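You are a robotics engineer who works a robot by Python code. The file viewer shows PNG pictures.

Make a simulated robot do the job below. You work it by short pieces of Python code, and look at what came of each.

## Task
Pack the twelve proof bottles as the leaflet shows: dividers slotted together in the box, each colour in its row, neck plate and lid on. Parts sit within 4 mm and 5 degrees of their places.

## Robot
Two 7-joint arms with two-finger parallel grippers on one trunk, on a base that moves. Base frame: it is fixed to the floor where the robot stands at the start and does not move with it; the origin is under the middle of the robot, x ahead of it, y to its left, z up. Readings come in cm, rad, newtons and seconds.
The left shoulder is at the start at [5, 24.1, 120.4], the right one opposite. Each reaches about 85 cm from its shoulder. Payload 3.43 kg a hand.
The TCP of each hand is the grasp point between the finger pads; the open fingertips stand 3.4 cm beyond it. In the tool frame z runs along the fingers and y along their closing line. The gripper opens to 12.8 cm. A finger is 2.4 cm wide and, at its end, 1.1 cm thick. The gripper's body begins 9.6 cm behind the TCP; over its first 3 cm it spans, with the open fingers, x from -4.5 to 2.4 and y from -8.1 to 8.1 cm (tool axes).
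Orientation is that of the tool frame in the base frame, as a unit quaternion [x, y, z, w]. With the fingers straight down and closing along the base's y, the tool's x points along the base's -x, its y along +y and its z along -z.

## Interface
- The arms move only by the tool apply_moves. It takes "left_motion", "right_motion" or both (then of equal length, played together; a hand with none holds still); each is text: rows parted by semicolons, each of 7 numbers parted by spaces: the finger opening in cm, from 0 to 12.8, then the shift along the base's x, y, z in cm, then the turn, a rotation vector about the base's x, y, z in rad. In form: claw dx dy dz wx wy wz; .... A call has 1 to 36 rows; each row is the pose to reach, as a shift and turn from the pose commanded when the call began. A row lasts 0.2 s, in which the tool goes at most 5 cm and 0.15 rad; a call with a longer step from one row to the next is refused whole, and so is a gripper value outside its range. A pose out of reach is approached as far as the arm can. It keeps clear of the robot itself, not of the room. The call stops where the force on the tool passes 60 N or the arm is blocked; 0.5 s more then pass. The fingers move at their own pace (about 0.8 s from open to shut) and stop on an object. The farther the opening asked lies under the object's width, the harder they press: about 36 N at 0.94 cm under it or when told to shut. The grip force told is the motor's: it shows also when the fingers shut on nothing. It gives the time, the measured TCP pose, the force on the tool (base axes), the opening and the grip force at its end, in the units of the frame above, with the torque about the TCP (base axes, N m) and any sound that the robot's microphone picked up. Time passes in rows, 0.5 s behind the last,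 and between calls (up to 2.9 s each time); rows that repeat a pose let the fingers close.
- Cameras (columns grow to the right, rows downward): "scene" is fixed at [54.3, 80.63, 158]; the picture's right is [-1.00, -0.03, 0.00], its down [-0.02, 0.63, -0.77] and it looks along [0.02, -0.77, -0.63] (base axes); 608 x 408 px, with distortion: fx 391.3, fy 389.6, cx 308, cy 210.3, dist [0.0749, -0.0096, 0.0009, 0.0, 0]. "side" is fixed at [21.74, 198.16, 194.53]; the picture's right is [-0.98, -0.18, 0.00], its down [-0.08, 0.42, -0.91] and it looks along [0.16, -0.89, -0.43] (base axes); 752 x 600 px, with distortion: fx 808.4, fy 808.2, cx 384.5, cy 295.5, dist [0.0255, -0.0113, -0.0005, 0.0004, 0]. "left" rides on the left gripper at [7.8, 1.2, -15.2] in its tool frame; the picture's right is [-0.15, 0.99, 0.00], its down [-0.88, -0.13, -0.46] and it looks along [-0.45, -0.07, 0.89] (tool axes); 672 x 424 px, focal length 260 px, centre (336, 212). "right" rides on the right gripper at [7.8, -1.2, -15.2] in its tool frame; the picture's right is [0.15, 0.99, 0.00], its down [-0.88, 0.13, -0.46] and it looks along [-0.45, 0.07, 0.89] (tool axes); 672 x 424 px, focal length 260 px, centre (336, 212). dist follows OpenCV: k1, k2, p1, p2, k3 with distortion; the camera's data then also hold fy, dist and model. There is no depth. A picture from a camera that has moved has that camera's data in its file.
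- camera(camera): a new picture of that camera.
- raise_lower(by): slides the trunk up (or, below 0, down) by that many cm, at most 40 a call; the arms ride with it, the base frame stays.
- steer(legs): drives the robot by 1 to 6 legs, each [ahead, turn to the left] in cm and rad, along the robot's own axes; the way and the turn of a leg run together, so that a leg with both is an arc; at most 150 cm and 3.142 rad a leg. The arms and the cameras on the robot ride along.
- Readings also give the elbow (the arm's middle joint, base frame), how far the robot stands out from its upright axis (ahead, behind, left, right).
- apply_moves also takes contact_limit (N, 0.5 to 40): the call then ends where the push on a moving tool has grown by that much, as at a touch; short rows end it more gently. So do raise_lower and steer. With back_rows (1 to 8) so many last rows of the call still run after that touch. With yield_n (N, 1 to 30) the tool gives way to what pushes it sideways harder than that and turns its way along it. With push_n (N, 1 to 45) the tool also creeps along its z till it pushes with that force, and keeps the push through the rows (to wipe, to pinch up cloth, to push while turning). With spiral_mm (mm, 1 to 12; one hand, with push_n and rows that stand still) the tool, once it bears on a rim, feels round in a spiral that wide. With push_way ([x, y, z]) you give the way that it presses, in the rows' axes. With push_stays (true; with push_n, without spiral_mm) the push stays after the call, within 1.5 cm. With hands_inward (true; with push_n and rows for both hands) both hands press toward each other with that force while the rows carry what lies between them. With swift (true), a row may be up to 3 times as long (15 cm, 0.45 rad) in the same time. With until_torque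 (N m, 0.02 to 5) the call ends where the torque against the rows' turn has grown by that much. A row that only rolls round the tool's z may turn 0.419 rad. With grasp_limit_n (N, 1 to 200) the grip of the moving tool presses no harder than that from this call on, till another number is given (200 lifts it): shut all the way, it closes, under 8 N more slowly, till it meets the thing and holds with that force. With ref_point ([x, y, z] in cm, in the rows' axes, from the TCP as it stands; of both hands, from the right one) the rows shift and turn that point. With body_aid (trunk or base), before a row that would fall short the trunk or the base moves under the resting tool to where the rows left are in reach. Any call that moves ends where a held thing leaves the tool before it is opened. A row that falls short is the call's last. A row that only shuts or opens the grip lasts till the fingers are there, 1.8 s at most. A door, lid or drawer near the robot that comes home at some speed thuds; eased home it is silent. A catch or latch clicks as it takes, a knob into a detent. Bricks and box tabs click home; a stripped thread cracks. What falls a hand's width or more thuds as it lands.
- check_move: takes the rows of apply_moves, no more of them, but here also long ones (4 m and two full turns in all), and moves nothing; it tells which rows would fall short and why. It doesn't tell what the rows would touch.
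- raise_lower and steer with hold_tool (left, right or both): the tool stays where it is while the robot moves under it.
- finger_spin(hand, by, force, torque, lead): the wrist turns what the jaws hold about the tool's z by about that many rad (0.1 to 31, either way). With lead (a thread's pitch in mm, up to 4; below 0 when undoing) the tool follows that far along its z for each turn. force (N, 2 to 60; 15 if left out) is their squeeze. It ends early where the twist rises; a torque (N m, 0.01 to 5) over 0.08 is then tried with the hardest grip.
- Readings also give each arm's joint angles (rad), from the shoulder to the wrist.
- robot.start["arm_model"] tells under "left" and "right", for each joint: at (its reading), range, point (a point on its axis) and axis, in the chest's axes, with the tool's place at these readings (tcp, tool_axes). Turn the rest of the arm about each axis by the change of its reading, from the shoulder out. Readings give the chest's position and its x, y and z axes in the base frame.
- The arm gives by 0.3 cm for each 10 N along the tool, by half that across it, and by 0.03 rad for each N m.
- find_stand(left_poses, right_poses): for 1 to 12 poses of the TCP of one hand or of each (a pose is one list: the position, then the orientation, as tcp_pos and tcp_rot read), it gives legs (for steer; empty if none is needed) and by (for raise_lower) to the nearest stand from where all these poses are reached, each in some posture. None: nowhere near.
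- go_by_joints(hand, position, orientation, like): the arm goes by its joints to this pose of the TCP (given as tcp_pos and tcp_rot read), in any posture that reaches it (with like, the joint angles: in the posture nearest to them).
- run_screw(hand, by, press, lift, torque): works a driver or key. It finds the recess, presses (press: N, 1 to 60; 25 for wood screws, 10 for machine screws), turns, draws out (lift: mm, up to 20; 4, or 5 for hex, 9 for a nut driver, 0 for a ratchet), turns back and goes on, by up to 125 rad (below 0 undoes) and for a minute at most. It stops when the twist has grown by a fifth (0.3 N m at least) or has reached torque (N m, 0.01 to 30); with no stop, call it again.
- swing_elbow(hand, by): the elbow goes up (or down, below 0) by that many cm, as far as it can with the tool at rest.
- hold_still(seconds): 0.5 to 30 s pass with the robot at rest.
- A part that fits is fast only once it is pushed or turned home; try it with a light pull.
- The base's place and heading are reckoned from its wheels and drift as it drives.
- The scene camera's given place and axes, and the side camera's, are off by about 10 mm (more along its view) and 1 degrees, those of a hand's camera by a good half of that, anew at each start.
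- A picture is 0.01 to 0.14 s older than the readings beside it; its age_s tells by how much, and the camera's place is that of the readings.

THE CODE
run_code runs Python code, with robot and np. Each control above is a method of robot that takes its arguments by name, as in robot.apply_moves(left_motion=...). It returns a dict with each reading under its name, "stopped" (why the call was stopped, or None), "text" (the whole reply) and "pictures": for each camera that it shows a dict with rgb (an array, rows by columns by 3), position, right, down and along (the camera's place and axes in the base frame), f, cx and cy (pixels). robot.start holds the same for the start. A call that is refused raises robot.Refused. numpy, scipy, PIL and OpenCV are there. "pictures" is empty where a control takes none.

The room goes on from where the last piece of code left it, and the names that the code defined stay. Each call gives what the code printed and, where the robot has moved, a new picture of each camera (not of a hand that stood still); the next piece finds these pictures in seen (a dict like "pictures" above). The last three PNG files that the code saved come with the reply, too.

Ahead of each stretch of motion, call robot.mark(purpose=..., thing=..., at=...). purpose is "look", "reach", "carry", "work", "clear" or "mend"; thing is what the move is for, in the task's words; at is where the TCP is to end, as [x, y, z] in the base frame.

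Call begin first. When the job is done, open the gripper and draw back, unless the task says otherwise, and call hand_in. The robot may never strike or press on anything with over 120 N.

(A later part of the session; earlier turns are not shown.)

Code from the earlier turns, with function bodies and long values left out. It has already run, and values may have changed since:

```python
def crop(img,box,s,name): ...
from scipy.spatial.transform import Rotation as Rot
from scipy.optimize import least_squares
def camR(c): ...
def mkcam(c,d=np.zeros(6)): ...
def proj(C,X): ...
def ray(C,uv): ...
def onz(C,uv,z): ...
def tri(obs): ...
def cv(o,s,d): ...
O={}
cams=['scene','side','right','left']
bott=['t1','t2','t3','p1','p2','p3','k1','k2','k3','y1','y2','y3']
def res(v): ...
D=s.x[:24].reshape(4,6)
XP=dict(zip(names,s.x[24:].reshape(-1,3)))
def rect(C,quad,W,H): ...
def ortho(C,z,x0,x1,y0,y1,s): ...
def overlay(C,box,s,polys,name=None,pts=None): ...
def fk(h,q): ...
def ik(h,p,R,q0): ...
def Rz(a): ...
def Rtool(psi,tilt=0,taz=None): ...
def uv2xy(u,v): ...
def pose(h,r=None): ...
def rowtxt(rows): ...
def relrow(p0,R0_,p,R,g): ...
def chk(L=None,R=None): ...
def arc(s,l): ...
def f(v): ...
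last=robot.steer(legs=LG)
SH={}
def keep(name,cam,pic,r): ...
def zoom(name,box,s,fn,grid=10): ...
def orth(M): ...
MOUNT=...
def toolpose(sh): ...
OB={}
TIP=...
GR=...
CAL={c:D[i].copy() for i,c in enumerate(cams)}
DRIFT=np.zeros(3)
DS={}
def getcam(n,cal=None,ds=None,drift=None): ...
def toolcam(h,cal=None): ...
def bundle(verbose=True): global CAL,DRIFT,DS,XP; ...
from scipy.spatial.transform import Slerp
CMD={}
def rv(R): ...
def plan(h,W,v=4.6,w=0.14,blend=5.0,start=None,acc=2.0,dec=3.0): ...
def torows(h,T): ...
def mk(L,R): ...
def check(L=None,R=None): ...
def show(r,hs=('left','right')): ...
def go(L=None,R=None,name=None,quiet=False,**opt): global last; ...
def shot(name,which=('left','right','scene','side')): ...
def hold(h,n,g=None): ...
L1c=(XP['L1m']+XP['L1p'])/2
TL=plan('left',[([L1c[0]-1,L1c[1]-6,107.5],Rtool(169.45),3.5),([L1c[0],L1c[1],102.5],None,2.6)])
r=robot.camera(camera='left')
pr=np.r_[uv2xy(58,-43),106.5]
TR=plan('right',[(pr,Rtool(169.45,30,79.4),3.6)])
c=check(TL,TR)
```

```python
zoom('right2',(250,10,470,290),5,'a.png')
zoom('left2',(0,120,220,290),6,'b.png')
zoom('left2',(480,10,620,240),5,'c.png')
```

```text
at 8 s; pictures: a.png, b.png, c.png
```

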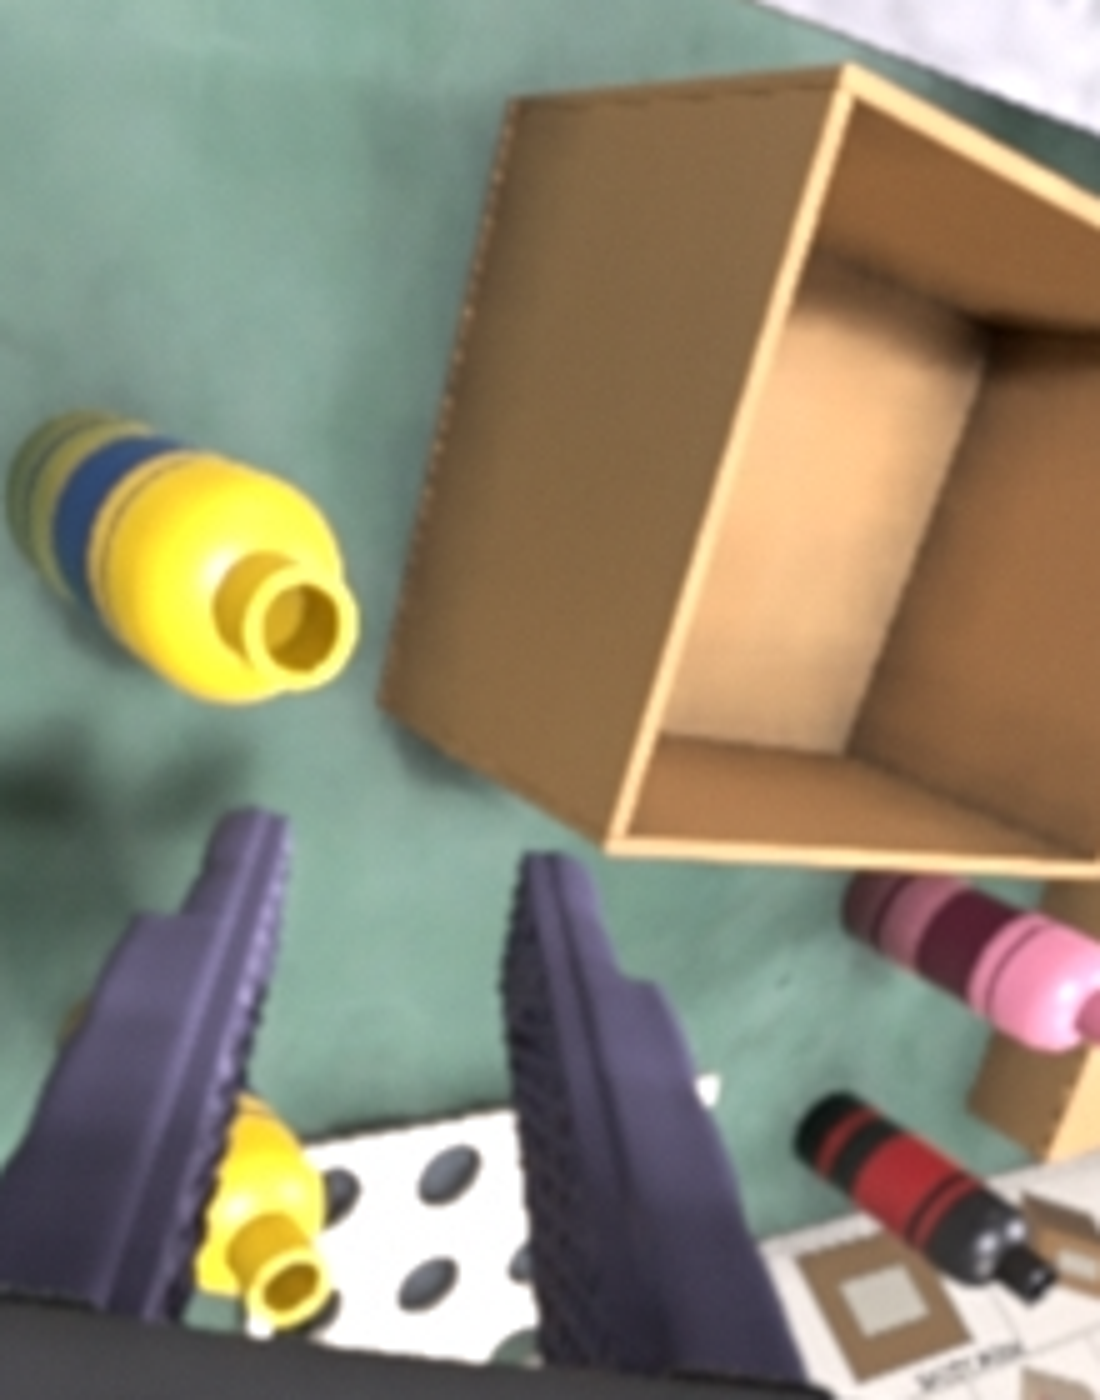

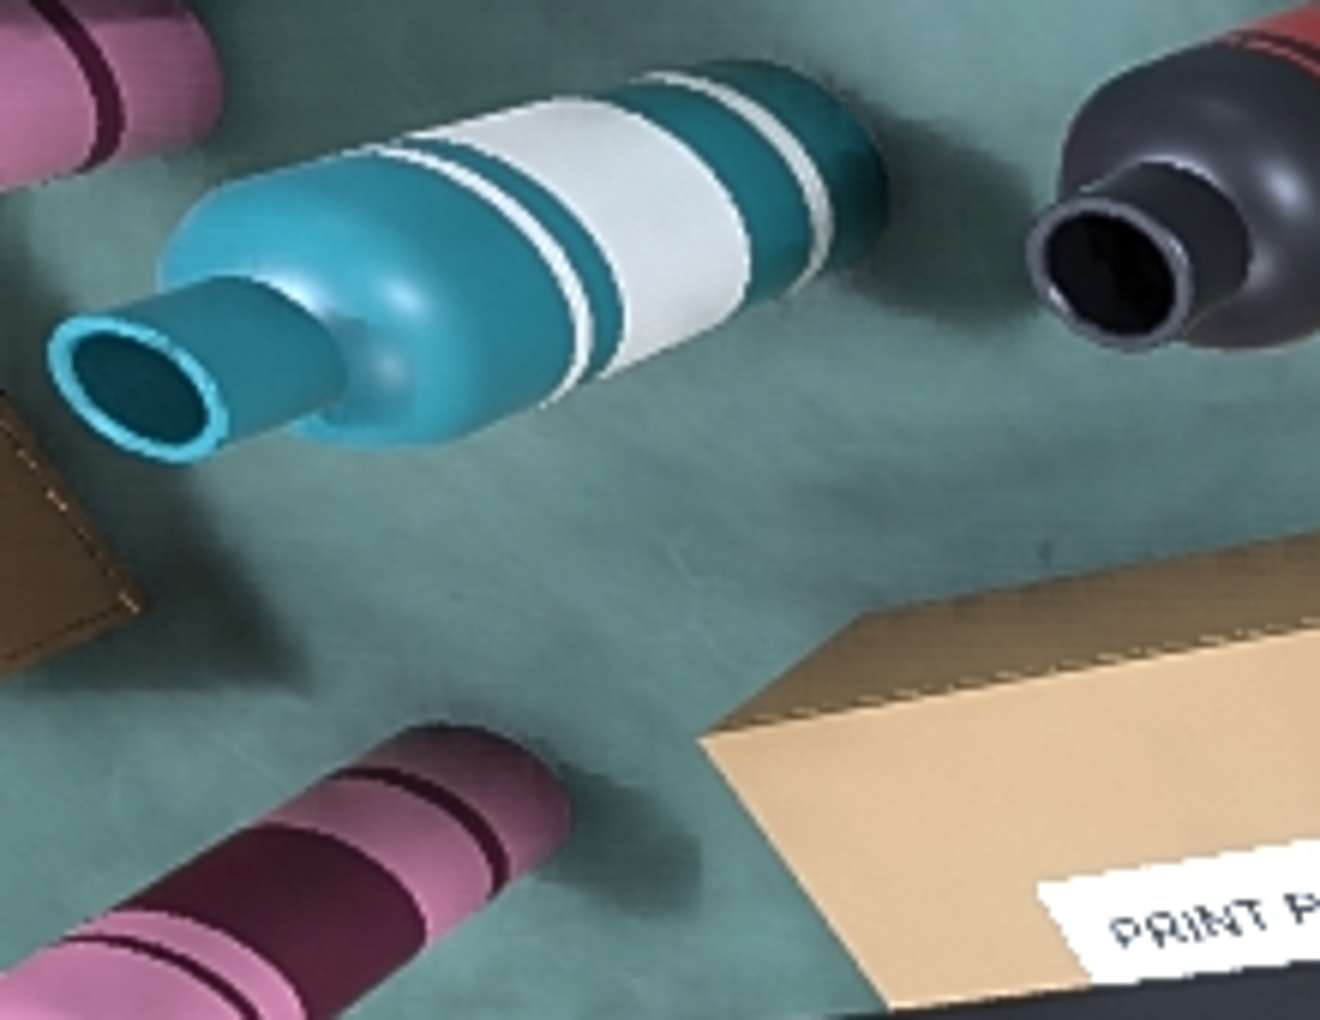

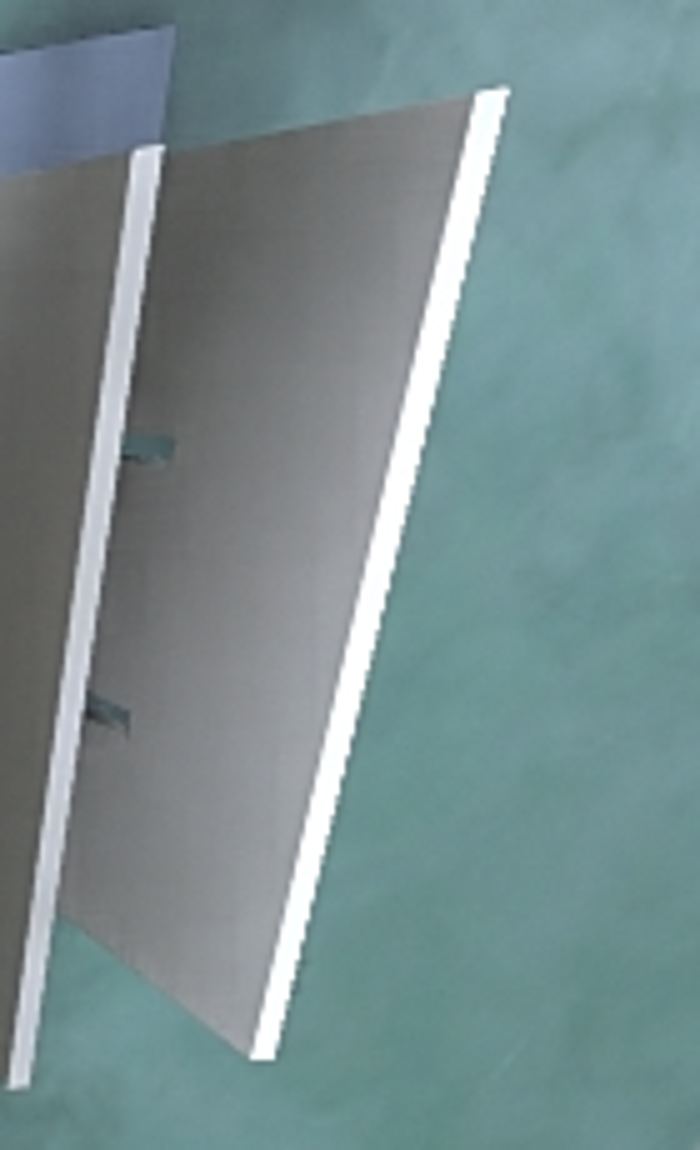

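```python
OB['left2']={**cv((186,0),5,dict(L1m=(621,139),L2m=(953,78),S1m=(1286,252),S1p=(1249,1163),S2m=(1619,198),S2p=(1489,1138),r_mp=(1644,76))),
 **cv((0,120),6,dict(t2=(139,388),k1=(1110,270),lid_mm=(698,741),bb_pp=(146,605))),**cv((480,10),5,dict(S3m=(493,91),S3p=(262,1058)))}
OB['right2']={**cv((250,10),5,dict(bt_mm=(844,63),bt_pm=(606,855),bb_mm=(508,101),y1=(300,627),y2=(291,1287),np_mp=(719,1075))),
 **cv((340,40),5,dict(bt_mp=(903,191),bt_pp=(655,727),p1=(1175,269),p2=(984,358),t2=(1080,507),k1=(1209,520),p3=(684,877),k2=(592,1133),lid_mp=(976,659),lid_pm=(598,1011)))}
TIP['left'].append((cv((186,0),5,dict(a=(626,848),c=(805,817))),2.62))
TIP['right'].append((cv((250,10),5,dict(a=(291,816),c=(522,854))),3.58))
for h in TIP:
    for k in 'bd': TIP[h][0][0].pop(k,None)
bundle()
def dist(a,b): return np.linalg.norm(XP[a]-XP[b])
print('box',dist('bt_mm','bt_mp'),dist('bt_pm','bt_pp'),dist('bt_mm','bt_pm'),dist('bt_mp','bt_pp'))
print('L',dist('L1m','L1p'),dist('L2m','L2p'),'S',[dist('S%dm'%i,'S%dp'%i) for i in (1,2,3)])
print('lid',dist('lid_mm','lid_mp'),dist('lid_pm','lid_pp'),dist('lid_mm','lid_pm'),dist('lid_mp','lid_pp'))
print('plate',dist('np_mm','np_mp'),dist('np_pm','np_pp'),dist('np_mm','np_pm'),dist('np_mp','np_pp'))
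```

```text
cost 77.1990472778049 drift [0.12 0.13] -0.20250954021602033
scene [-0.21 -0.05  0.83] [-0.24 -0.34  0.29]
side [-0.66  0.98 -0.42] [0.17 0.38 0.37]
right [ 0.54  0.11 -0.74] [-0.31  0.1  -0.26]
left [0.37 0.59 0.03] [-0.86 -0.18  0.22]
right0 [0.02 0.02 0.07] [-0.01 -0.   -0.  ]
left0 [-0.02 -0.02  0.01] [-0.01 -0.   -0.  ]
right1 [ 0.05  0.03 -0.02] [-0.01 -0.   -0.  ]
left1 [-0.01  0.    0.  ] [0.01 0.   0.01]
left2 [-0.02 -0.01  0.01] [-0.   -0.   -0.01]
right2 [-0.02 -0.03 -0.05] [ 0.02 -0.01  0.  ]
L1m [53.25 27.66 96.43] max err 0.3
L1p [73.46 23.88 96.43] max err 0.5
L2m [54.07 32.09 96.45] max err 0.3
L2p [74.33 28.3  96.44] max err 0.2
S1m [57.5  36.01 96.45] max err 0.4
S1p [72.54 33.17 96.43] max err 0.2
S2m [58.36 40.43 96.44] max err 0.6
S2p [73.43 37.63 96.42] max err 0.3
S3m [59.19 44.83 96.44] max err 0.3
S3p [74.23 42.02 96.43] max err 0.2
bb_mm [ 38.13 -37.78  85.08] max err 0.4
bb_mp [ 44.04 -16.87  85.05] max err 1.0
bb_pp [ 59.5  -21.28  85.05] max err 0.5
bt_mm [ 38.   -37.63  96.94] max err 0.9
bt_mp [ 43.97 -16.94  96.96] max err 0.8
bt_pm [ 53.56 -42.1   96.95] max err 0.9
bt_pp [ 59.45 -21.4   96.98] max err 1.0
k1 [58.62 14.8  97.71] max err 1.1
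k2 [ 79.24 -18.19  97.72] max err 0.4
k3 [ 84.62 -64.07  97.73] max err 0.2
lf_bl [92.66 16.91 85.07] max err 0.5
lf_br [ 84.89 -24.81  85.06] max err 0.1
lf_tr [ 98.91 -25.73 111.8 ] max err 0.1
lid_mm [65.46 -4.96 90.14] max err 0.6
lid_mp [68.47 17.42 90.16] max err 0.6
lid_pm [82.59 -7.12 90.15] max err 0.2
lid_pp [85.44 15.11 90.18] max err 0.6
np_mm [ 67.99 -47.82  86.68] max err 0.6
np_mp [ 71.87 -27.36  86.67] max err 0.4
np_pm [ 83.16 -50.91  86.67] max err 0.1
np_pp [ 86.89 -30.77  86.67] max err 0.1
p1 [47.25  0.03 97.73] max err 0.4
p2 [ 48.97 -10.66  97.73] max err 0.6
p3 [ 66.55 -17.74  97.73] max err 0.6
r_mp [57.33 47.18 85.2 ] max err 0.1
r_pp [77.02 43.14 84.87] max err 0.0
t1 [85.   21.15 97.74] max err 0.3
t2 [55.63  0.87 97.72] max err 0.6
t3 [ 96.79 -42.36  97.73] max err 0.3
y1 [ 46.71 -50.16  97.74] max err 0.4
y2 [ 62.74 -51.55  97.73] max err 0.3
y3 [ 90.69 -53.99  97.73] max err 0.2
right [-0.27  0.48  0.62 -0.4 ]
right [ 0.36  0.07 -0.54 -1.02]
left [ 0.73 -0.16 -0.21  0.12]
left [ 0.89 -0.14 -0.51  0.99]
box 21.54015926531514 21.523385391704327 16.191226323790573 16.108935927058493
L 20.560277902990805 20.61555504690025 S [np.float64(15.2995130052476), np.float64(15.332221181867245), np.float64(15.300612587263934)]
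lid 22.572523200670553 22.414441811188677 17.262327283421047 17.13407523214836
plate 20.819955682418712 20.48883606257498 15.486682516167072 15.397682445248417
at 8 s; pictures: none, as the robot has not moved
```

```python
from scipy.ndimage import map_coordinates, gaussian_filter1d
def samp(C,X,ch=None):
    uv=proj(C,X.reshape(-1,3))-0.5; img=C['rgb'].astype(float); g=img.mean(2) if ch is None else img@np.array(ch,float)
    return map_coordinates(g,[uv[:,1],uv[:,0]],order=3,mode='nearest').reshape(X.shape[:-1])
def profile(C,A,B,nrm,half=.8,ch=None,n=30):
    o=np.arange(-half,half+1e-9,.01); t=np.linspace(0,1,n)
    X=A+(B-A)*t[:,None,None]+np.array(nrm)*o[None,:,None]
    return o,samp(C,X,ch).mean(0)
def band(o,I):
    """rising and falling edge of a bright band"""
    g=gaussian_filter1d(I,1.5,order=1); k=np.argmax(gaussian_filter1d(I,10)); a=np.argmax(g[:k]) if k>0 else 0; b=k+np.argmin(g[k:])
    return o[a],o[b]
def frame(c,yaw,z=0): return lambda a,b,zz=z: np.r_[np.array(c[:2])+(Rz(yaw)@[a,b,0])[:2],zz]
bc=np.mean([XP[k] for k in('bt_mm','bt_mp','bt_pm','bt_pp')],0)
d=XP['bt_mp']-XP['bt_mm']+XP['bt_pp']-XP['bt_pm']; byaw=-np.degrees(np.arctan2(d[0],d[1])); print(bc,byaw)
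def boxmeas(n,z=96.95,segs=None):
    C=getcam(n); F=frame(bc,byaw,z); ex=Rz(byaw)[:,0]; ey=Rz(byaw)[:,1]; out=[]
    for nm,sg in(('near',-1),('far',1)):
        for t0,t1 in((-9.5,-5),(-2.5,2.5),(5,9.5)):
            a,b=band(*profile(C,F(sg*7.9,t0),F(sg*7.9,t1),ex)); out.append((nm,(t0+t1)/2,sg*7.9+a,sg*7.9+b))
    for nm,sg in(('right',-1),('left',1)):
        for t0,t1 in((-7,-3),(-2,2),(3,7)):
            a,b=band(*profile(C,F(t0,sg*10.6),F(t1,sg*10.6),ey)); out.append((nm,(t0+t1)/2,sg*10.6+a,sg*10.6+b))
    return out
M=[boxmeas(n) for n in('left1','right1','right2')]
for i in range(12): print(M[0][i][:2],' | '.join('%.2f %.2f (w %.2f c %.2f)'%(m[i][2],m[i][3],m[i][3]-m[i][2],(m[i][3]+m[i][2])/2) for m in M))
C=getcam('left2')
for nm in('L1','L2','S1','S2','S3'):
    A,B=XP[nm+'m'],XP[nm+'p']; e=(B-A)/np.linalg.norm(B-A); nr=np.array([-e[1],e[0],0])
    print(nm,(A+B)/2,np.degrees(np.arctan2(e[1],e[0])),[np.array(band(*profile(C,A+e*t,A+e*(t+3),nr))) for t in(1,6,11)])
```

```text
[ 48.74 -29.52  96.96] -15.982210179506616
('near', -7.25) -8.08 -7.67 (w 0.41 c -7.88) | -8.11 -7.65 (w 0.46 c -7.88) | -8.15 -7.69 (w 0.46 c -7.92)
('near', 0.0) -8.05 -7.66 (w 0.39 c -7.86) | -8.08 -7.63 (w 0.45 c -7.85) | -8.12 -7.66 (w 0.46 c -7.89)
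('near', 7.25) -8.04 -7.65 (w 0.39 c -7.84) | -8.06 -7.60 (w 0.46 c -7.83) | -8.07 -7.62 (w 0.45 c -7.84)
('far', -7.25) 7.85 8.46 (w 0.61 c 8.16) | 7.82 8.70 (w 0.88 c 8.26) | 7.73 8.21 (w 0.48 c 7.97)
('far', 0.0) 7.87 8.70 (w 0.83 c 8.29) | 7.82 8.27 (w 0.45 c 8.05) | 7.75 8.28 (w 0.53 c 8.02)
('far', 7.25) 7.10 7.61 (w 0.51 c 7.36) | 7.10 7.14 (w 0.04 c 7.12) | 7.76 8.31 (w 0.55 c 8.04)
('right', -5.0) -10.83 -10.42 (w 0.41 c -10.62) | -10.84 -10.37 (w 0.47 c -10.61) | -10.81 -10.29 (w 0.52 c -10.55)
('right', 0.0) -10.86 -10.43 (w 0.43 c -10.64) | -10.86 -10.37 (w 0.49 c -10.61) | -10.83 -10.34 (w 0.49 c -10.58)
('right', 5.0) -10.87 -10.45 (w 0.42 c -10.66) | -10.87 -10.38 (w 0.49 c -10.62) | -10.85 -10.32 (w 0.53 c -10.58)
('left', -5.0) 10.39 10.76 (w 0.37 c 10.57) | 10.34 10.82 (w 0.48 c 10.58) | 10.27 11.00 (w 0.73 c 10.63)
('left', 0.0) 10.36 10.75 (w 0.39 c 10.55) | 10.33 10.79 (w 0.46 c 10.56) | 10.26 11.01 (w 0.75 c 10.64)
('left', 5.0) 10.33 10.72 (w 0.39 c 10.53) | 10.32 10.78 (w 0.46 c 10.55) | 10.24 10.97 (w 0.73 c 10.61)
L1 [63.35 25.77 96.43] -10.593301991964179 [array([-0.21,  0.21]), array([-0.22,  0.2 ]), array([-0.22,  0.18])]
L2 [64.2  30.2  96.44] -10.5941260041126 [array([-0.22,  0.2 ]), array([-0.23,  0.19]), array([-0.24,  0.17])]
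S1 [65.02 34.59 96.44] -10.67607538951342 [array([-0.2 ,  0.21]), array([-0.2 ,  0.21]), array([-0.2 ,  0.21])]
S2 [65.9  39.03 96.43] -10.523861357984565 [array([-0.21,  0.19]), array([-0.22,  0.19]), array([-0.23,  0.18])]
S3 [66.71 43.42 96.43] -10.562030712152888 [array([-0.2 ,  0.22]), array([-0.21,  0.22]), array([-0.21,  0.22])]
at 8 s; pictures: none, as the robot has not moved
```

```python
bc=frame(bc,byaw,96.95)(0.07,-0.03); byaw=-16.17
def sync(n):
    C=getcam(n); h=SH[n]['cam']; CMD[h]=(C['tp'].copy(),C['tR'].copy(),CMD[h][2])
sync('left2'); print(CMD['left'][0],np.degrees(rv(CMD['left'][1]@Rtool(169.41).T)))
# slot places along the first long divider, from the oblique view
C=getcam('left1'); A,B=XP['L1m'],XP['L1p']; e=(B-A)/np.linalg.norm(B-A); nr=np.array([-e[1],e[0],0]); cen=(A+B)/2
def onplane(C,uv,p0,n):
    d=ray(C,uv); t=((p0-C['p'])@n)/(d@n); return C['p']+d*t[:,None]
pts=np.array([(1290,340),(1283,366),(1232,562),(1226,584),(1180,758),(1174,775),(1168,150),(1018,860),(1604,60),(1290,998),(1520,316),(1497,378)])/5+[330,0]
Q=onplane(C,pts,cen-nr*.2,nr); print(np.c_[(Q-cen)@e,Q[:,2]])
g=[cen[0]-nr[0]*.01,cen[1]-nr[1]*.01,96.2]
robot.mark(purpose='reach',thing='long divider',at=[float(x) for x in g])
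T=plan('left',[(g,Rtool(169.41),2.0,3.0)])
T+=[(T[-1][0],T[-1][1],0.0)]*2
go(T,name='3')
zoom('left3',(186,0,526,270),4,'a.png')
```

```text
[ 63.3   25.75 102.49] [-0.31  0.11  0.26]
[[ -5.53  90.89]
 [ -4.95  90.89]
 [ -0.23  90.91]
 [  0.34  90.91]
 [  5.16  90.91]
 [  5.67  90.86]
 [-10.2   85.38]
 [ 10.2   85.44]
 [-10.3   96.44]
 [ 10.28  96.42]
 [ -5.88  96.47]
 [ -4.71  96.42]]
t 10.0 stopped: None
  left [63.38 25.86 96.25] err [0.03 0.1  0.05] [ 0.23 -0.02 -0.32] F [-0.4, -0.4, -0.5] M [-0.05, 0.0, 0.0] w 0.34 35.9 q [1.59, 1.557, -1.607, 1.873, 1.562, -1.553, 0.312]
  | left joints allow a turn about the tool's z of: [3.316, -2.618]
at 10 s; pictures: scene, left, side, a.png
```

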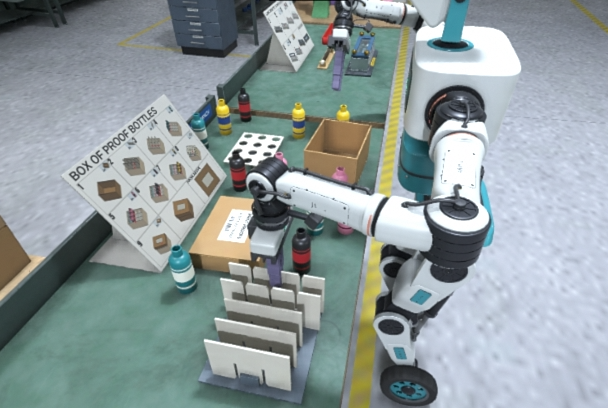

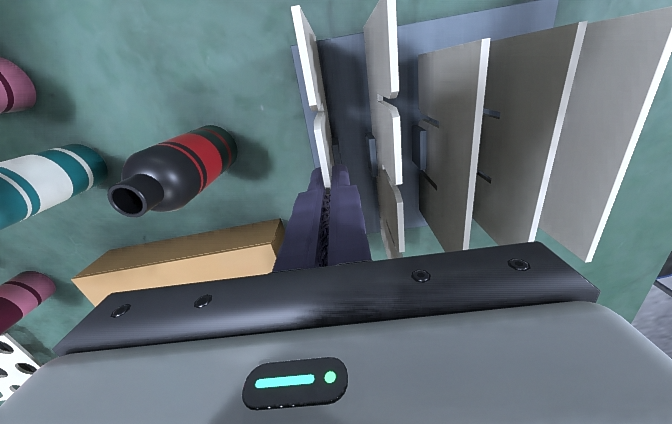

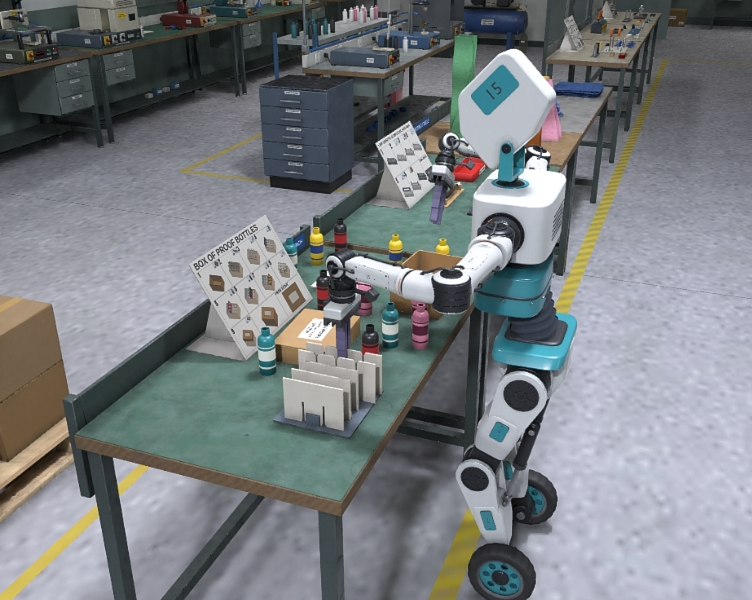

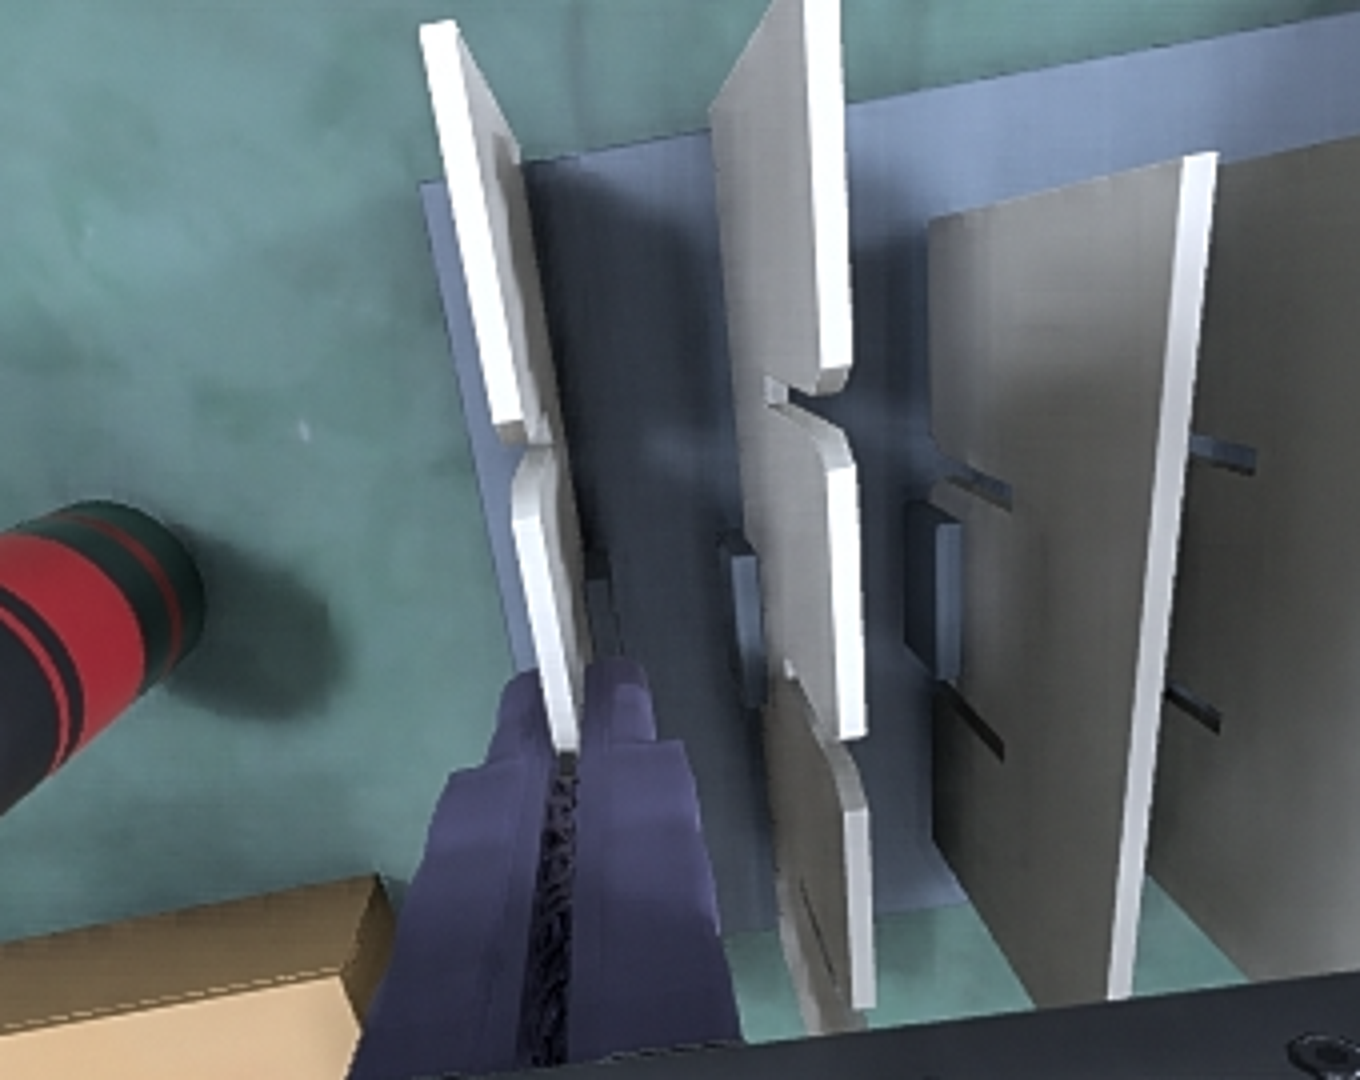

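```python
TC={h:toolcam(h) for h in('left','right')}
print(onplane(TC['left'],np.array([(438,22),(509,422),(525,516),(566,750)])/4+[186,0],np.array([0,0,-.19]),np.array([0,0,1.])))
p,R_,g=CMD['left']; CMD['left']=(p+[.08,.05,.02],Rot.from_rotvec(np.radians([.28,-.08,-.28])).as_matrix()@R_,g)
BF=frame(bc,byaw)
p=CMD['left'][0]; psiL=90+byaw
hv=BF(2.65,0,108.9)
T=plan('left',[([p[0],p[1],100],None,0,3.0),([p[0],p[1],111],Rtool(169.41),0),(BF(3.5,6,111.5),Rtool(psiL+18),0),(hv,Rtool(psiL+10),0,3.0)],blend=2.0)
c=check(T); print(len(T),c)
print([ (np.round(t[0],1).tolist()) for t in T])
if c.startswith('every'):
    robot.mark(purpose='carry',thing='long divider',at=[float(x) for x in BF(2.65,0,96.2)])
    go(T,name='4')
    zoom('left4',(186,0,526,270),4,'a.png'); zoom('right4',(360,0,672,230),5,'b.png')
```

```text
[[10.3  -0.   -0.19]
 [ 5.91 -0.02 -0.19]
 [ 4.65 -0.03 -0.19]
 [ 1.03 -0.05 -0.19]]
20 every row is in reach
[[63.4, 25.8, 96.9], [63.4, 25.8, 99.1], [63.4, 25.8, 103.1], [63.4, 25.8, 107.5], [63.1, 24.3, 111.0], [62.3, 19.9, 111.1], [61.5, 15.5, 111.1], [60.7, 11.2, 111.1], [59.8, 6.8, 111.2], [59.0, 2.5, 111.2], [58.2, -1.9, 111.3], [57.3, -6.3, 111.3], [56.5, -10.6, 111.4], [55.7, -15.0, 111.4], [54.9, -19.4, 111.4], [54.0, -23.7, 111.4], [53.0, -26.7, 110.6], [52.1, -28.7, 109.7], [51.5, -29.9, 109.1], [51.3, -30.3, 108.9]]
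t 14.5 stopped: None
  left [ 51.4  -30.33 108.89] err [ 0.05 -0.03 -0.01] [-0.15  0.17  0.09] F [1.1, -0.2, -0.1] M [0.01, 0.0, 0.02] w 0.34 35.8 q [1.805, -0.065, -1.419, 1.527, 1.803, -1.71, 0.133]
  | left joints allow a turn about the tool's z of: [3.142, -3.316]
at 14 s; pictures: scene, left, side, a.png, b.png
```

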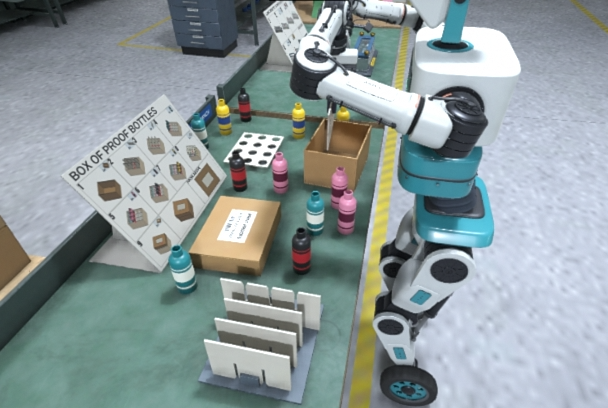

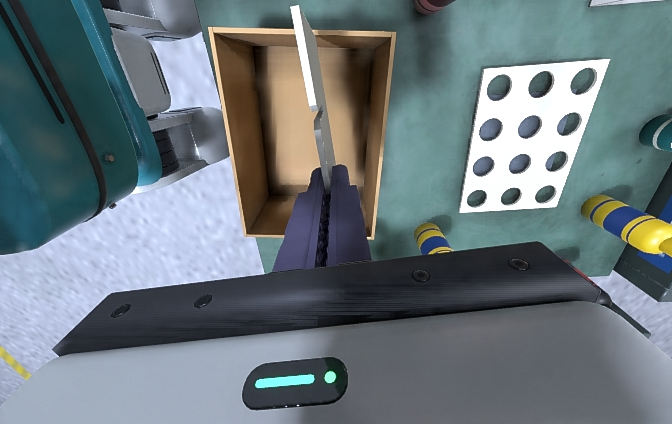

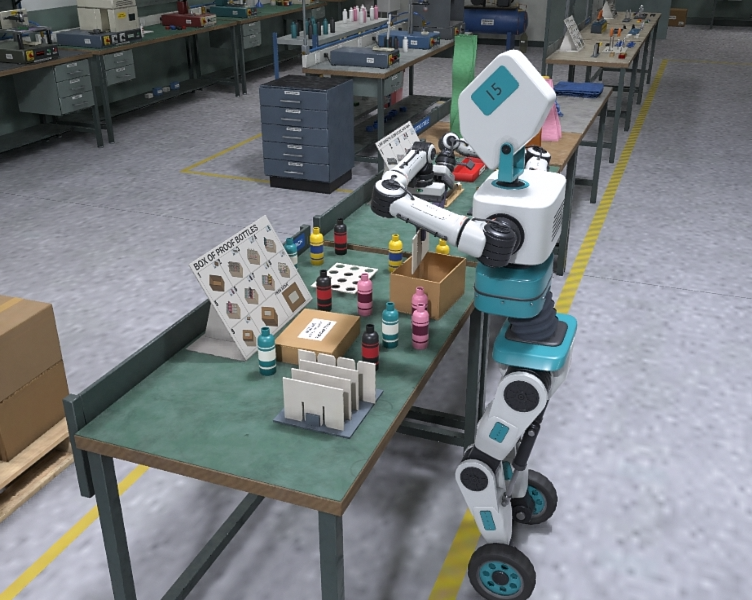

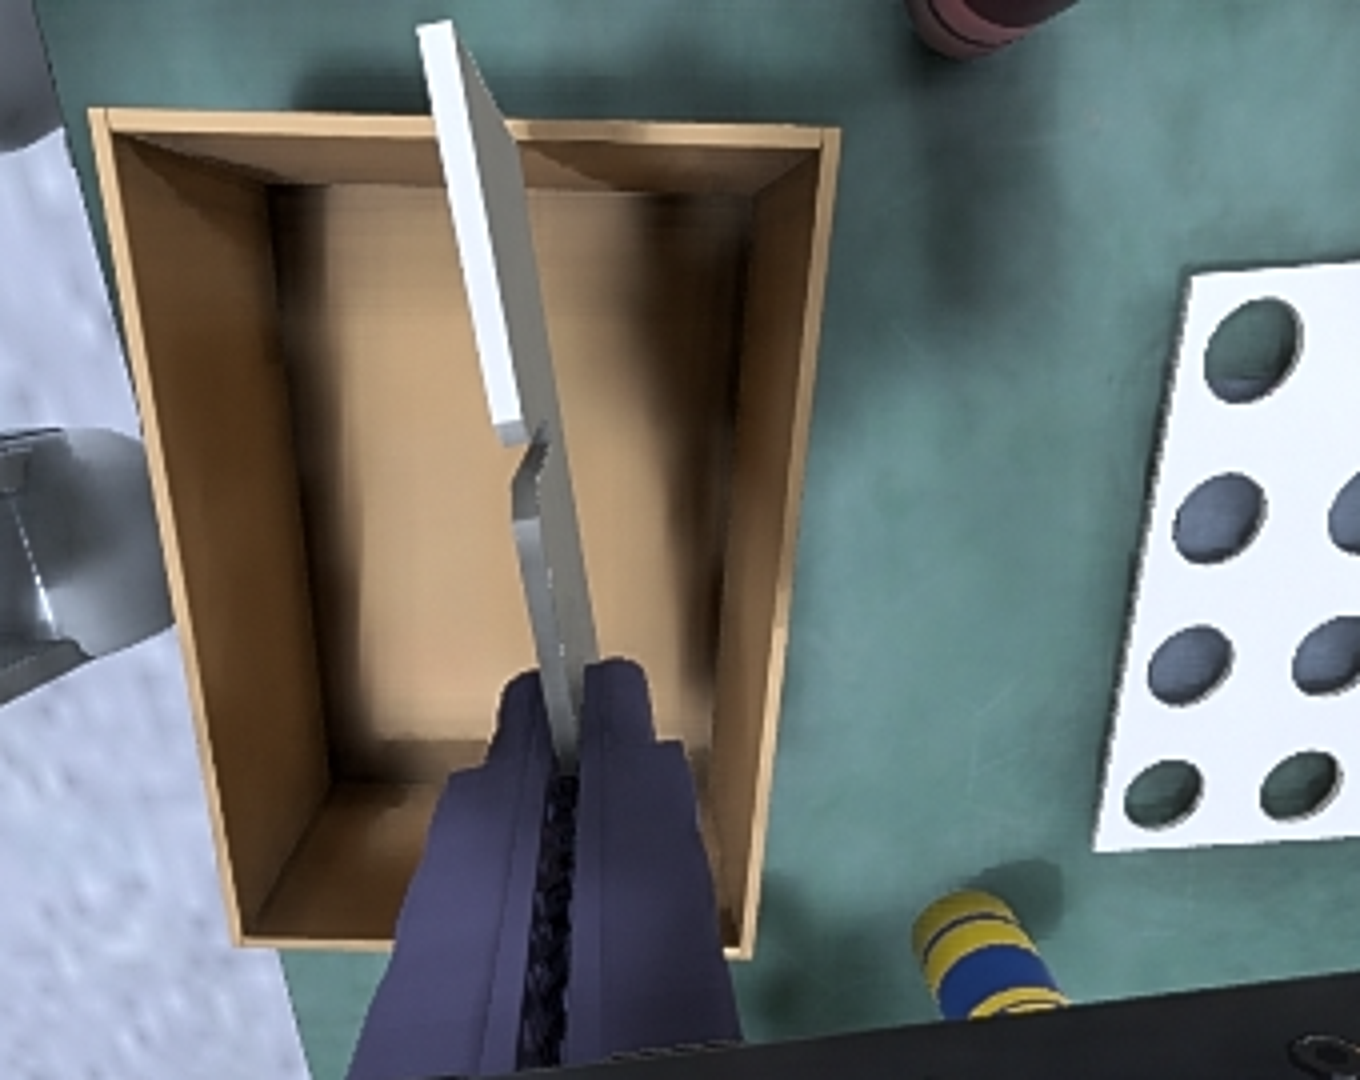

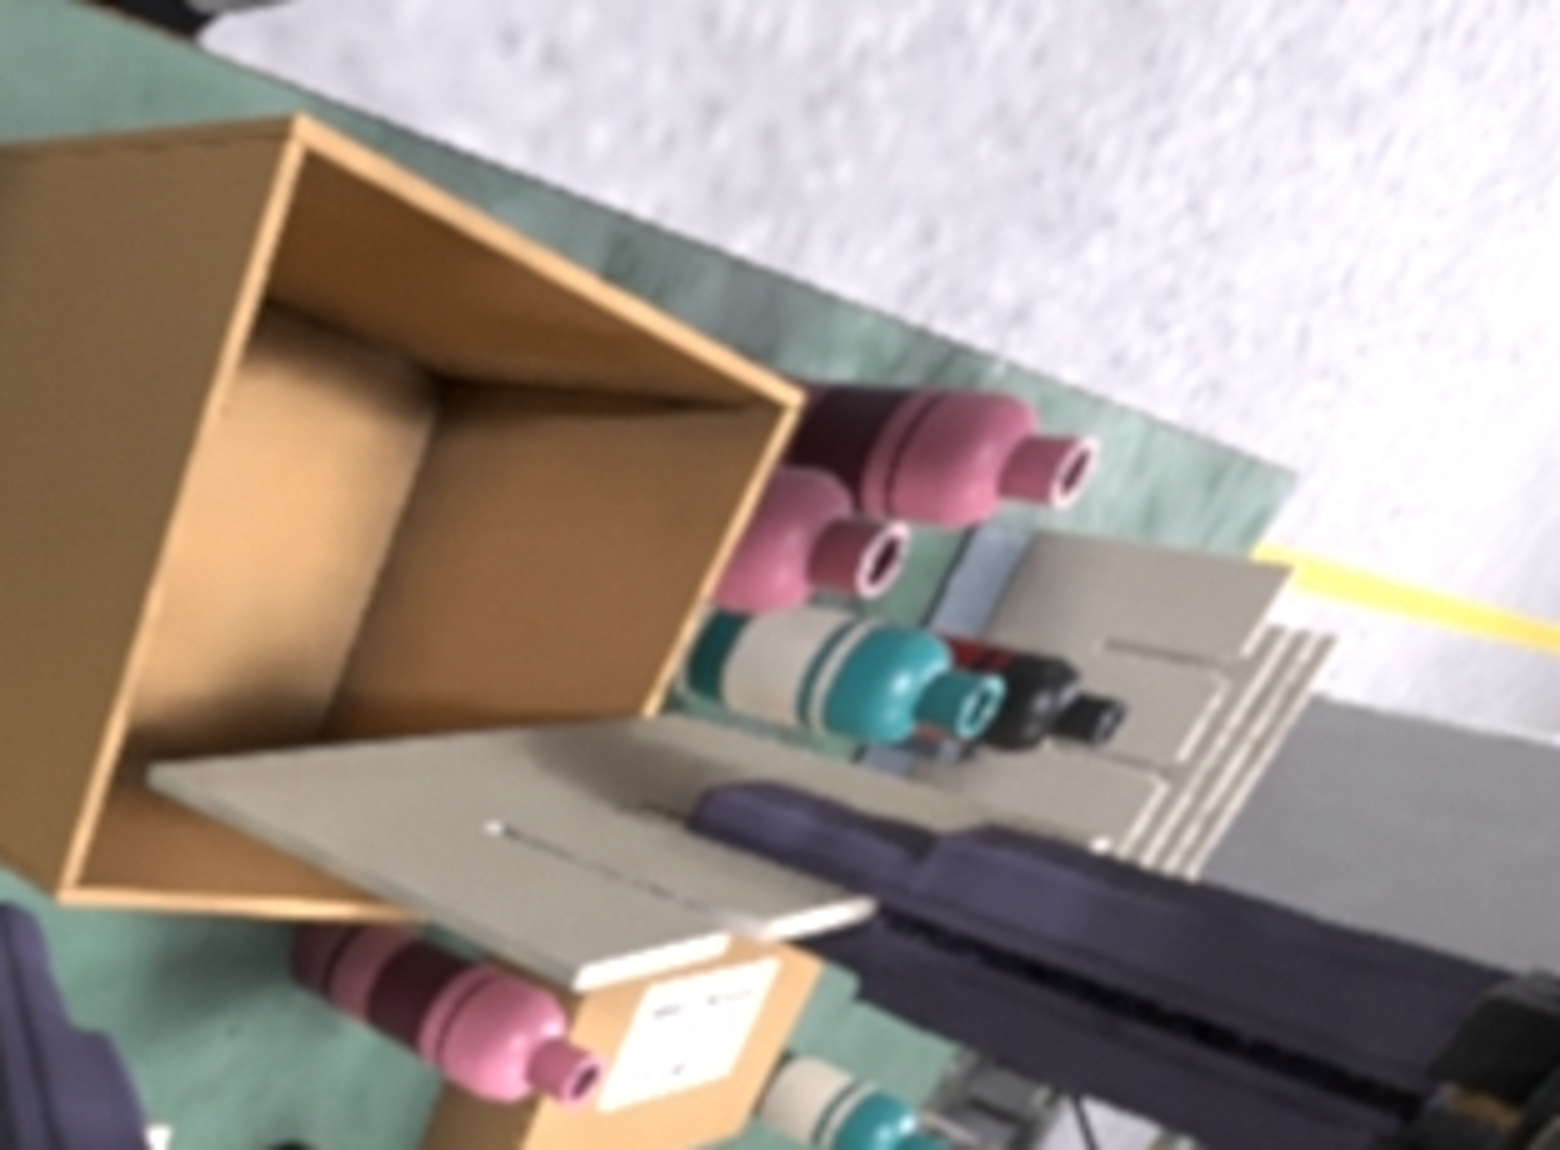

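```python
OB['left4']={**cv((186,0),4,dict(bt_mp=(88,107),bt_pp=(841,128),bt_pm=(751,960),bt_mm=(233,947),np_mp=(1191,275),np_mm=(1094,852))),'np_pp':(610,59.2),'np_pm':(556,207.2)}
import io,contextlib
bundle(False)
for c in cams: print(c,CAL[c][:3],np.degrees(CAL[c][3:]))
for n in DS: print(n,DS[n][:3],np.degrees(DS[n][3:]))
for k in('bt_mm','bt_mp','bt_pm','bt_pp','bb_mm','np_mm','np_pp','L2m','L2p','p2'): print(k,XP[k])
TC={h:toolcam(h) for h in('left','right')}
def rimpts(n,segs,z=96.95):
    """centre line of the rim on given stretches; returns list of (side,t,pixel)"""
    C=getcam(n); F=frame(bc,byaw,z); ex=Rz(byaw)[:,0]; ey=Rz(byaw)[:,1]; out=[]
    for side,t0,t1 in segs:
        if side in('near','far'):
            s_=7.95*(1 if side=='far' else -1); A,B,nr=F(s_,t0),F(s_,t1),ex
        else:
            s_=10.6*(1 if side=='left' else -1); A,B,nr=F(t0,s_),F(t1,s_),ey
        a,b=band(*profile(C,A,B,nr,half=.6)); out.append((side,(t0+t1)/2,s_+(a+b)/2,b-a))
    return out
for o in rimpts('left4',[('near',-9.5,-6),('near',-2,2),('near',6,9.5),('far',-9.5,-6),('far',-2,2),('far',6,9.5),('left',-7,-4),('left',-3,-1),('left',3,7),('right',-7,-4)]): print(o[0],np.array(o[1:]))
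C=getcam('left4'); print('tool in box',Rz(-byaw)@(C['tp']-bc),np.degrees(rv(C['tR']@Rtool(psiL+10).T)))
print('card in tool',onplane(TC['left'],np.array([(435,22),(506,422),(525,520)])/4+[186,0],np.array([0,0,-.19]),np.array([0,0,1.])))
CR=getcam('right4'); DS['right4']=DS['right2']; SH['right4']['tp']=SH['right2']['tp']; CR=getcam('right4')
Q=onplane(CR,np.array([(150,772),(578,980)])/5+[360,0],C['tp'],C['tR'][:,1]); print((Q-C['tp'])@C['tR'])
cp=lambda x,z:C['tp']+C['tR']@[x,0,z]
overlay(CR,(360,0,672,230),5,[([cp(-10.25,-.19),cp(-10.25,10.81),cp(10.25,10.81),cp(10.25,-.19),cp(-10.25,-.19)],'red'),([BF(a,b,96.95) for a,b in((-7.75,-10.4),(7.75,-10.4),(7.75,10.4),(-7.75,10.4),(-7.75,-10.4))],'blue')],'a.png')
```

```text
scene [-0.25 -0.12  0.78] [-0.25 -0.29  0.24]
side [-0.73  0.87 -0.47] [0.16 0.4  0.32]
right [ 0.54  0.12 -0.81] [-0.28  0.1  -0.26]
left [ 0.37  0.6  -0.02] [-0.82 -0.19  0.21]
right0 [0.01 0.02 0.07] [-0.01 -0.   -0.  ]
left0 [-0.01 -0.02  0.02] [-0.02 -0.01 -0.01]
right1 [ 0.03  0.01 -0.02] [-0.01 -0.    0.  ]
left1 [-0.01 -0.01  0.01] [-0.   -0.    0.01]
left2 [-0.02 -0.01  0.01] [-0.   -0.   -0.01]
right2 [-0.02 -0.03 -0.04] [ 0.02 -0.   -0.  ]
left4 [ 0.02  0.05 -0.04] [ 0.01 -0.02  0.  ]
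bt_mm [ 37.95 -37.66  97.01]
bt_mp [ 43.92 -16.95  97.02]
bt_pm [ 53.52 -42.14  97.01]
bt_pp [ 59.48 -21.46  97.05]
bb_mm [ 38.07 -37.81  85.14]
np_mm [ 67.94 -47.8   86.78]
np_pp [ 86.79 -30.38  86.8 ]
L2m [54.03 32.09 96.5 ]
L2p [74.29 28.29 96.48]
p2 [ 48.92 -10.68  97.78]
near [-7.75 -8.2   0.7 ]
near [ 0.   -8.05  0.4 ]
near [ 7.75 -8.05  0.39]
far [-7.75  7.89  0.39]
far [0.   7.87 0.38]
far [7.75 7.86 0.37]
left [-5.5  10.57  0.38]
left [-2.   10.58  0.38]
left [ 5.   10.59  0.4 ]
right [ -5.5  -10.61   0.22]
tool in box [ 2.76  0.08 11.77] [-0.17  0.13  0.02]
card in tool [[10.34 -0.05 -0.19]
 [ 5.94 -0.07 -0.19]
 [ 4.62 -0.05 -0.19]]
[[-10.06   0.    10.94]
 [-10.36   0.    -0.38]]
at 14 s; pictures: a.png
```

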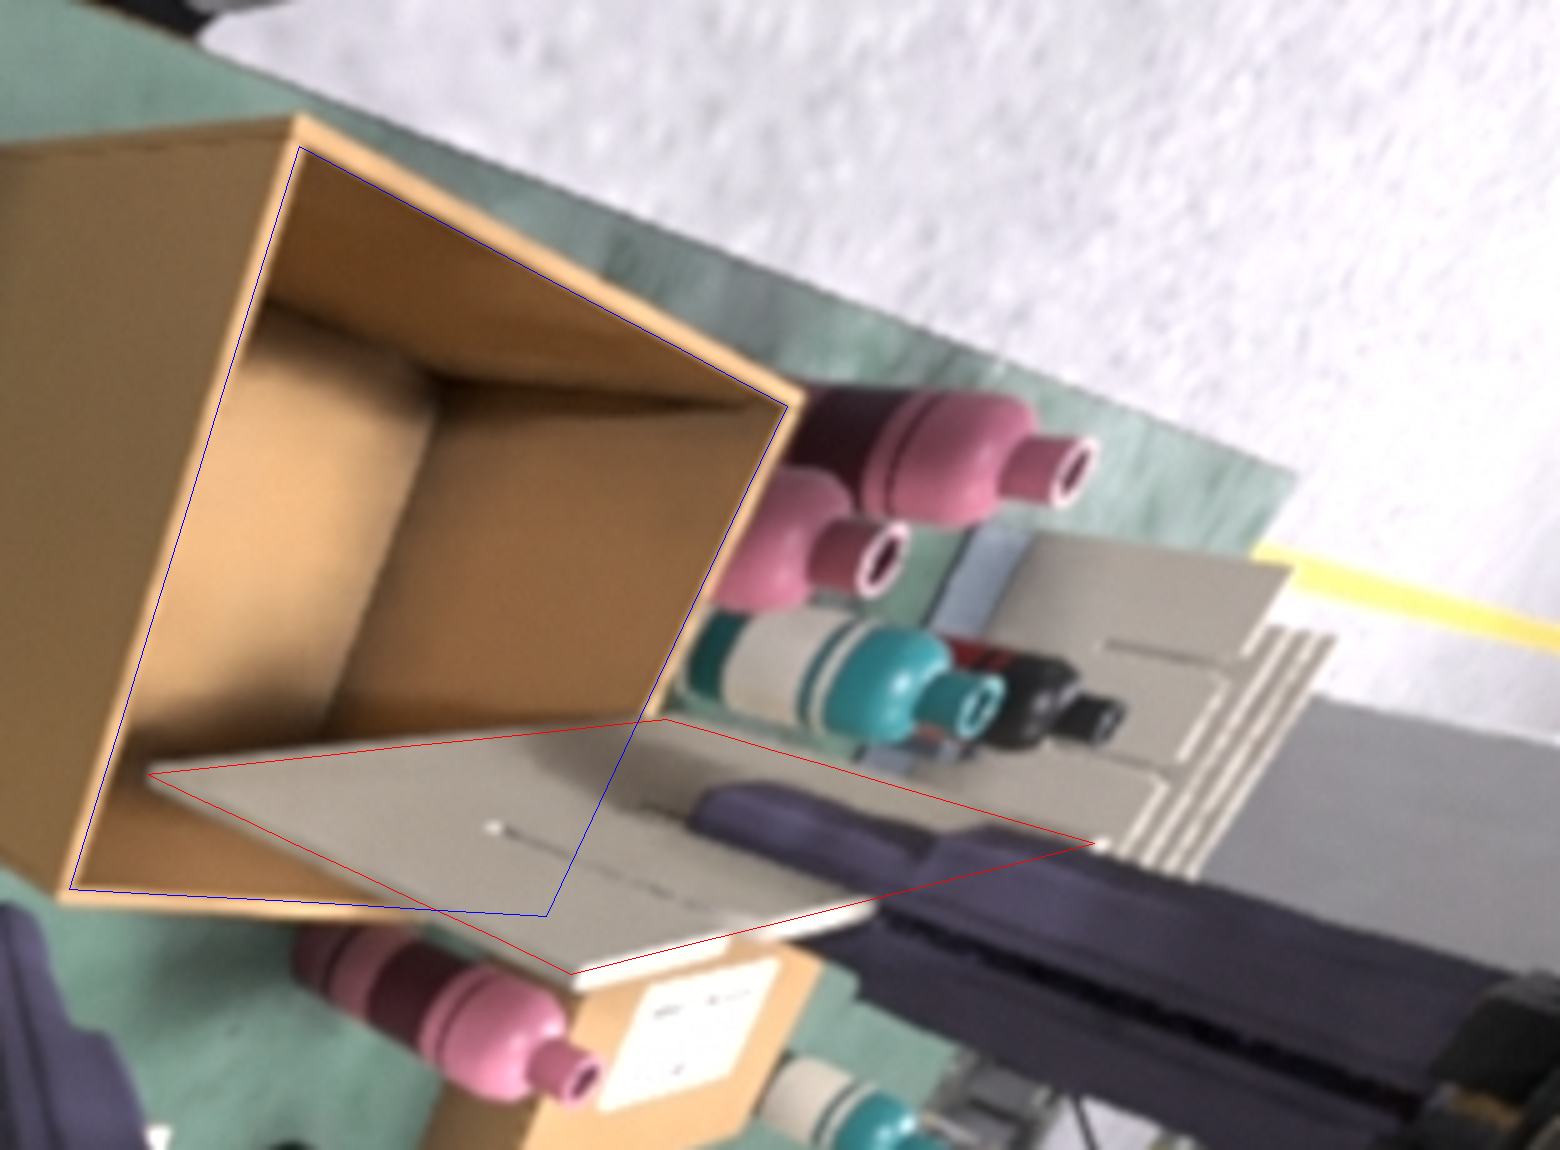

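```python
Rb=Rz(byaw)
p=CMD['left'][0]+Rb@[-.15,-.08,0]
T=plan('left',[([p[0],p[1],106.0],Rtool(psiL+9),0,1.0),([p[0],p[1],101],Rtool(psiL),0,1.6),([p[0],p[1],96.7],None,0,1.6)],blend=0,acc=1,dec=2)
T+=[(np.array([p[0],p[1],z]),T[-1][1],0) for z in(96.55,96.4,96.25,96.1,95.95)]
print(len(T),check(T))
go(T,contact_limit=2.5,name='5')
zoom('left5',(136,0,536,290),4,'a.png'); zoom('right5',(360,0,672,230),5,'b.png')
```

```text
16 every row is in reach
t 21.2 stopped: stopped in row 16 (left hand): the force on the tool changed by as much as was asked; the commanded pose now lies on the row's line, as far along as the tool got
  left [ 51.47 -30.29  96.07] err [0. 0. 0.] [0.02 0.16 0.07] F [0.3, -0.2, -0.2] M [-0.1, 0.05, -0.01] w 0.34 36.0 q [1.595, -0.056, -1.613, 1.604, 1.597, -1.527, -0.01]
  | left joints allow a turn about the tool's z of: [2.967, -2.967]
  | stopped in row 16 (left hand): the force on the tool changed by as much as was asked; the commanded pose now lies on the row's line, as far along as the tool got
at 21 s; pictures: scene, left, side, a.png, b.png
```

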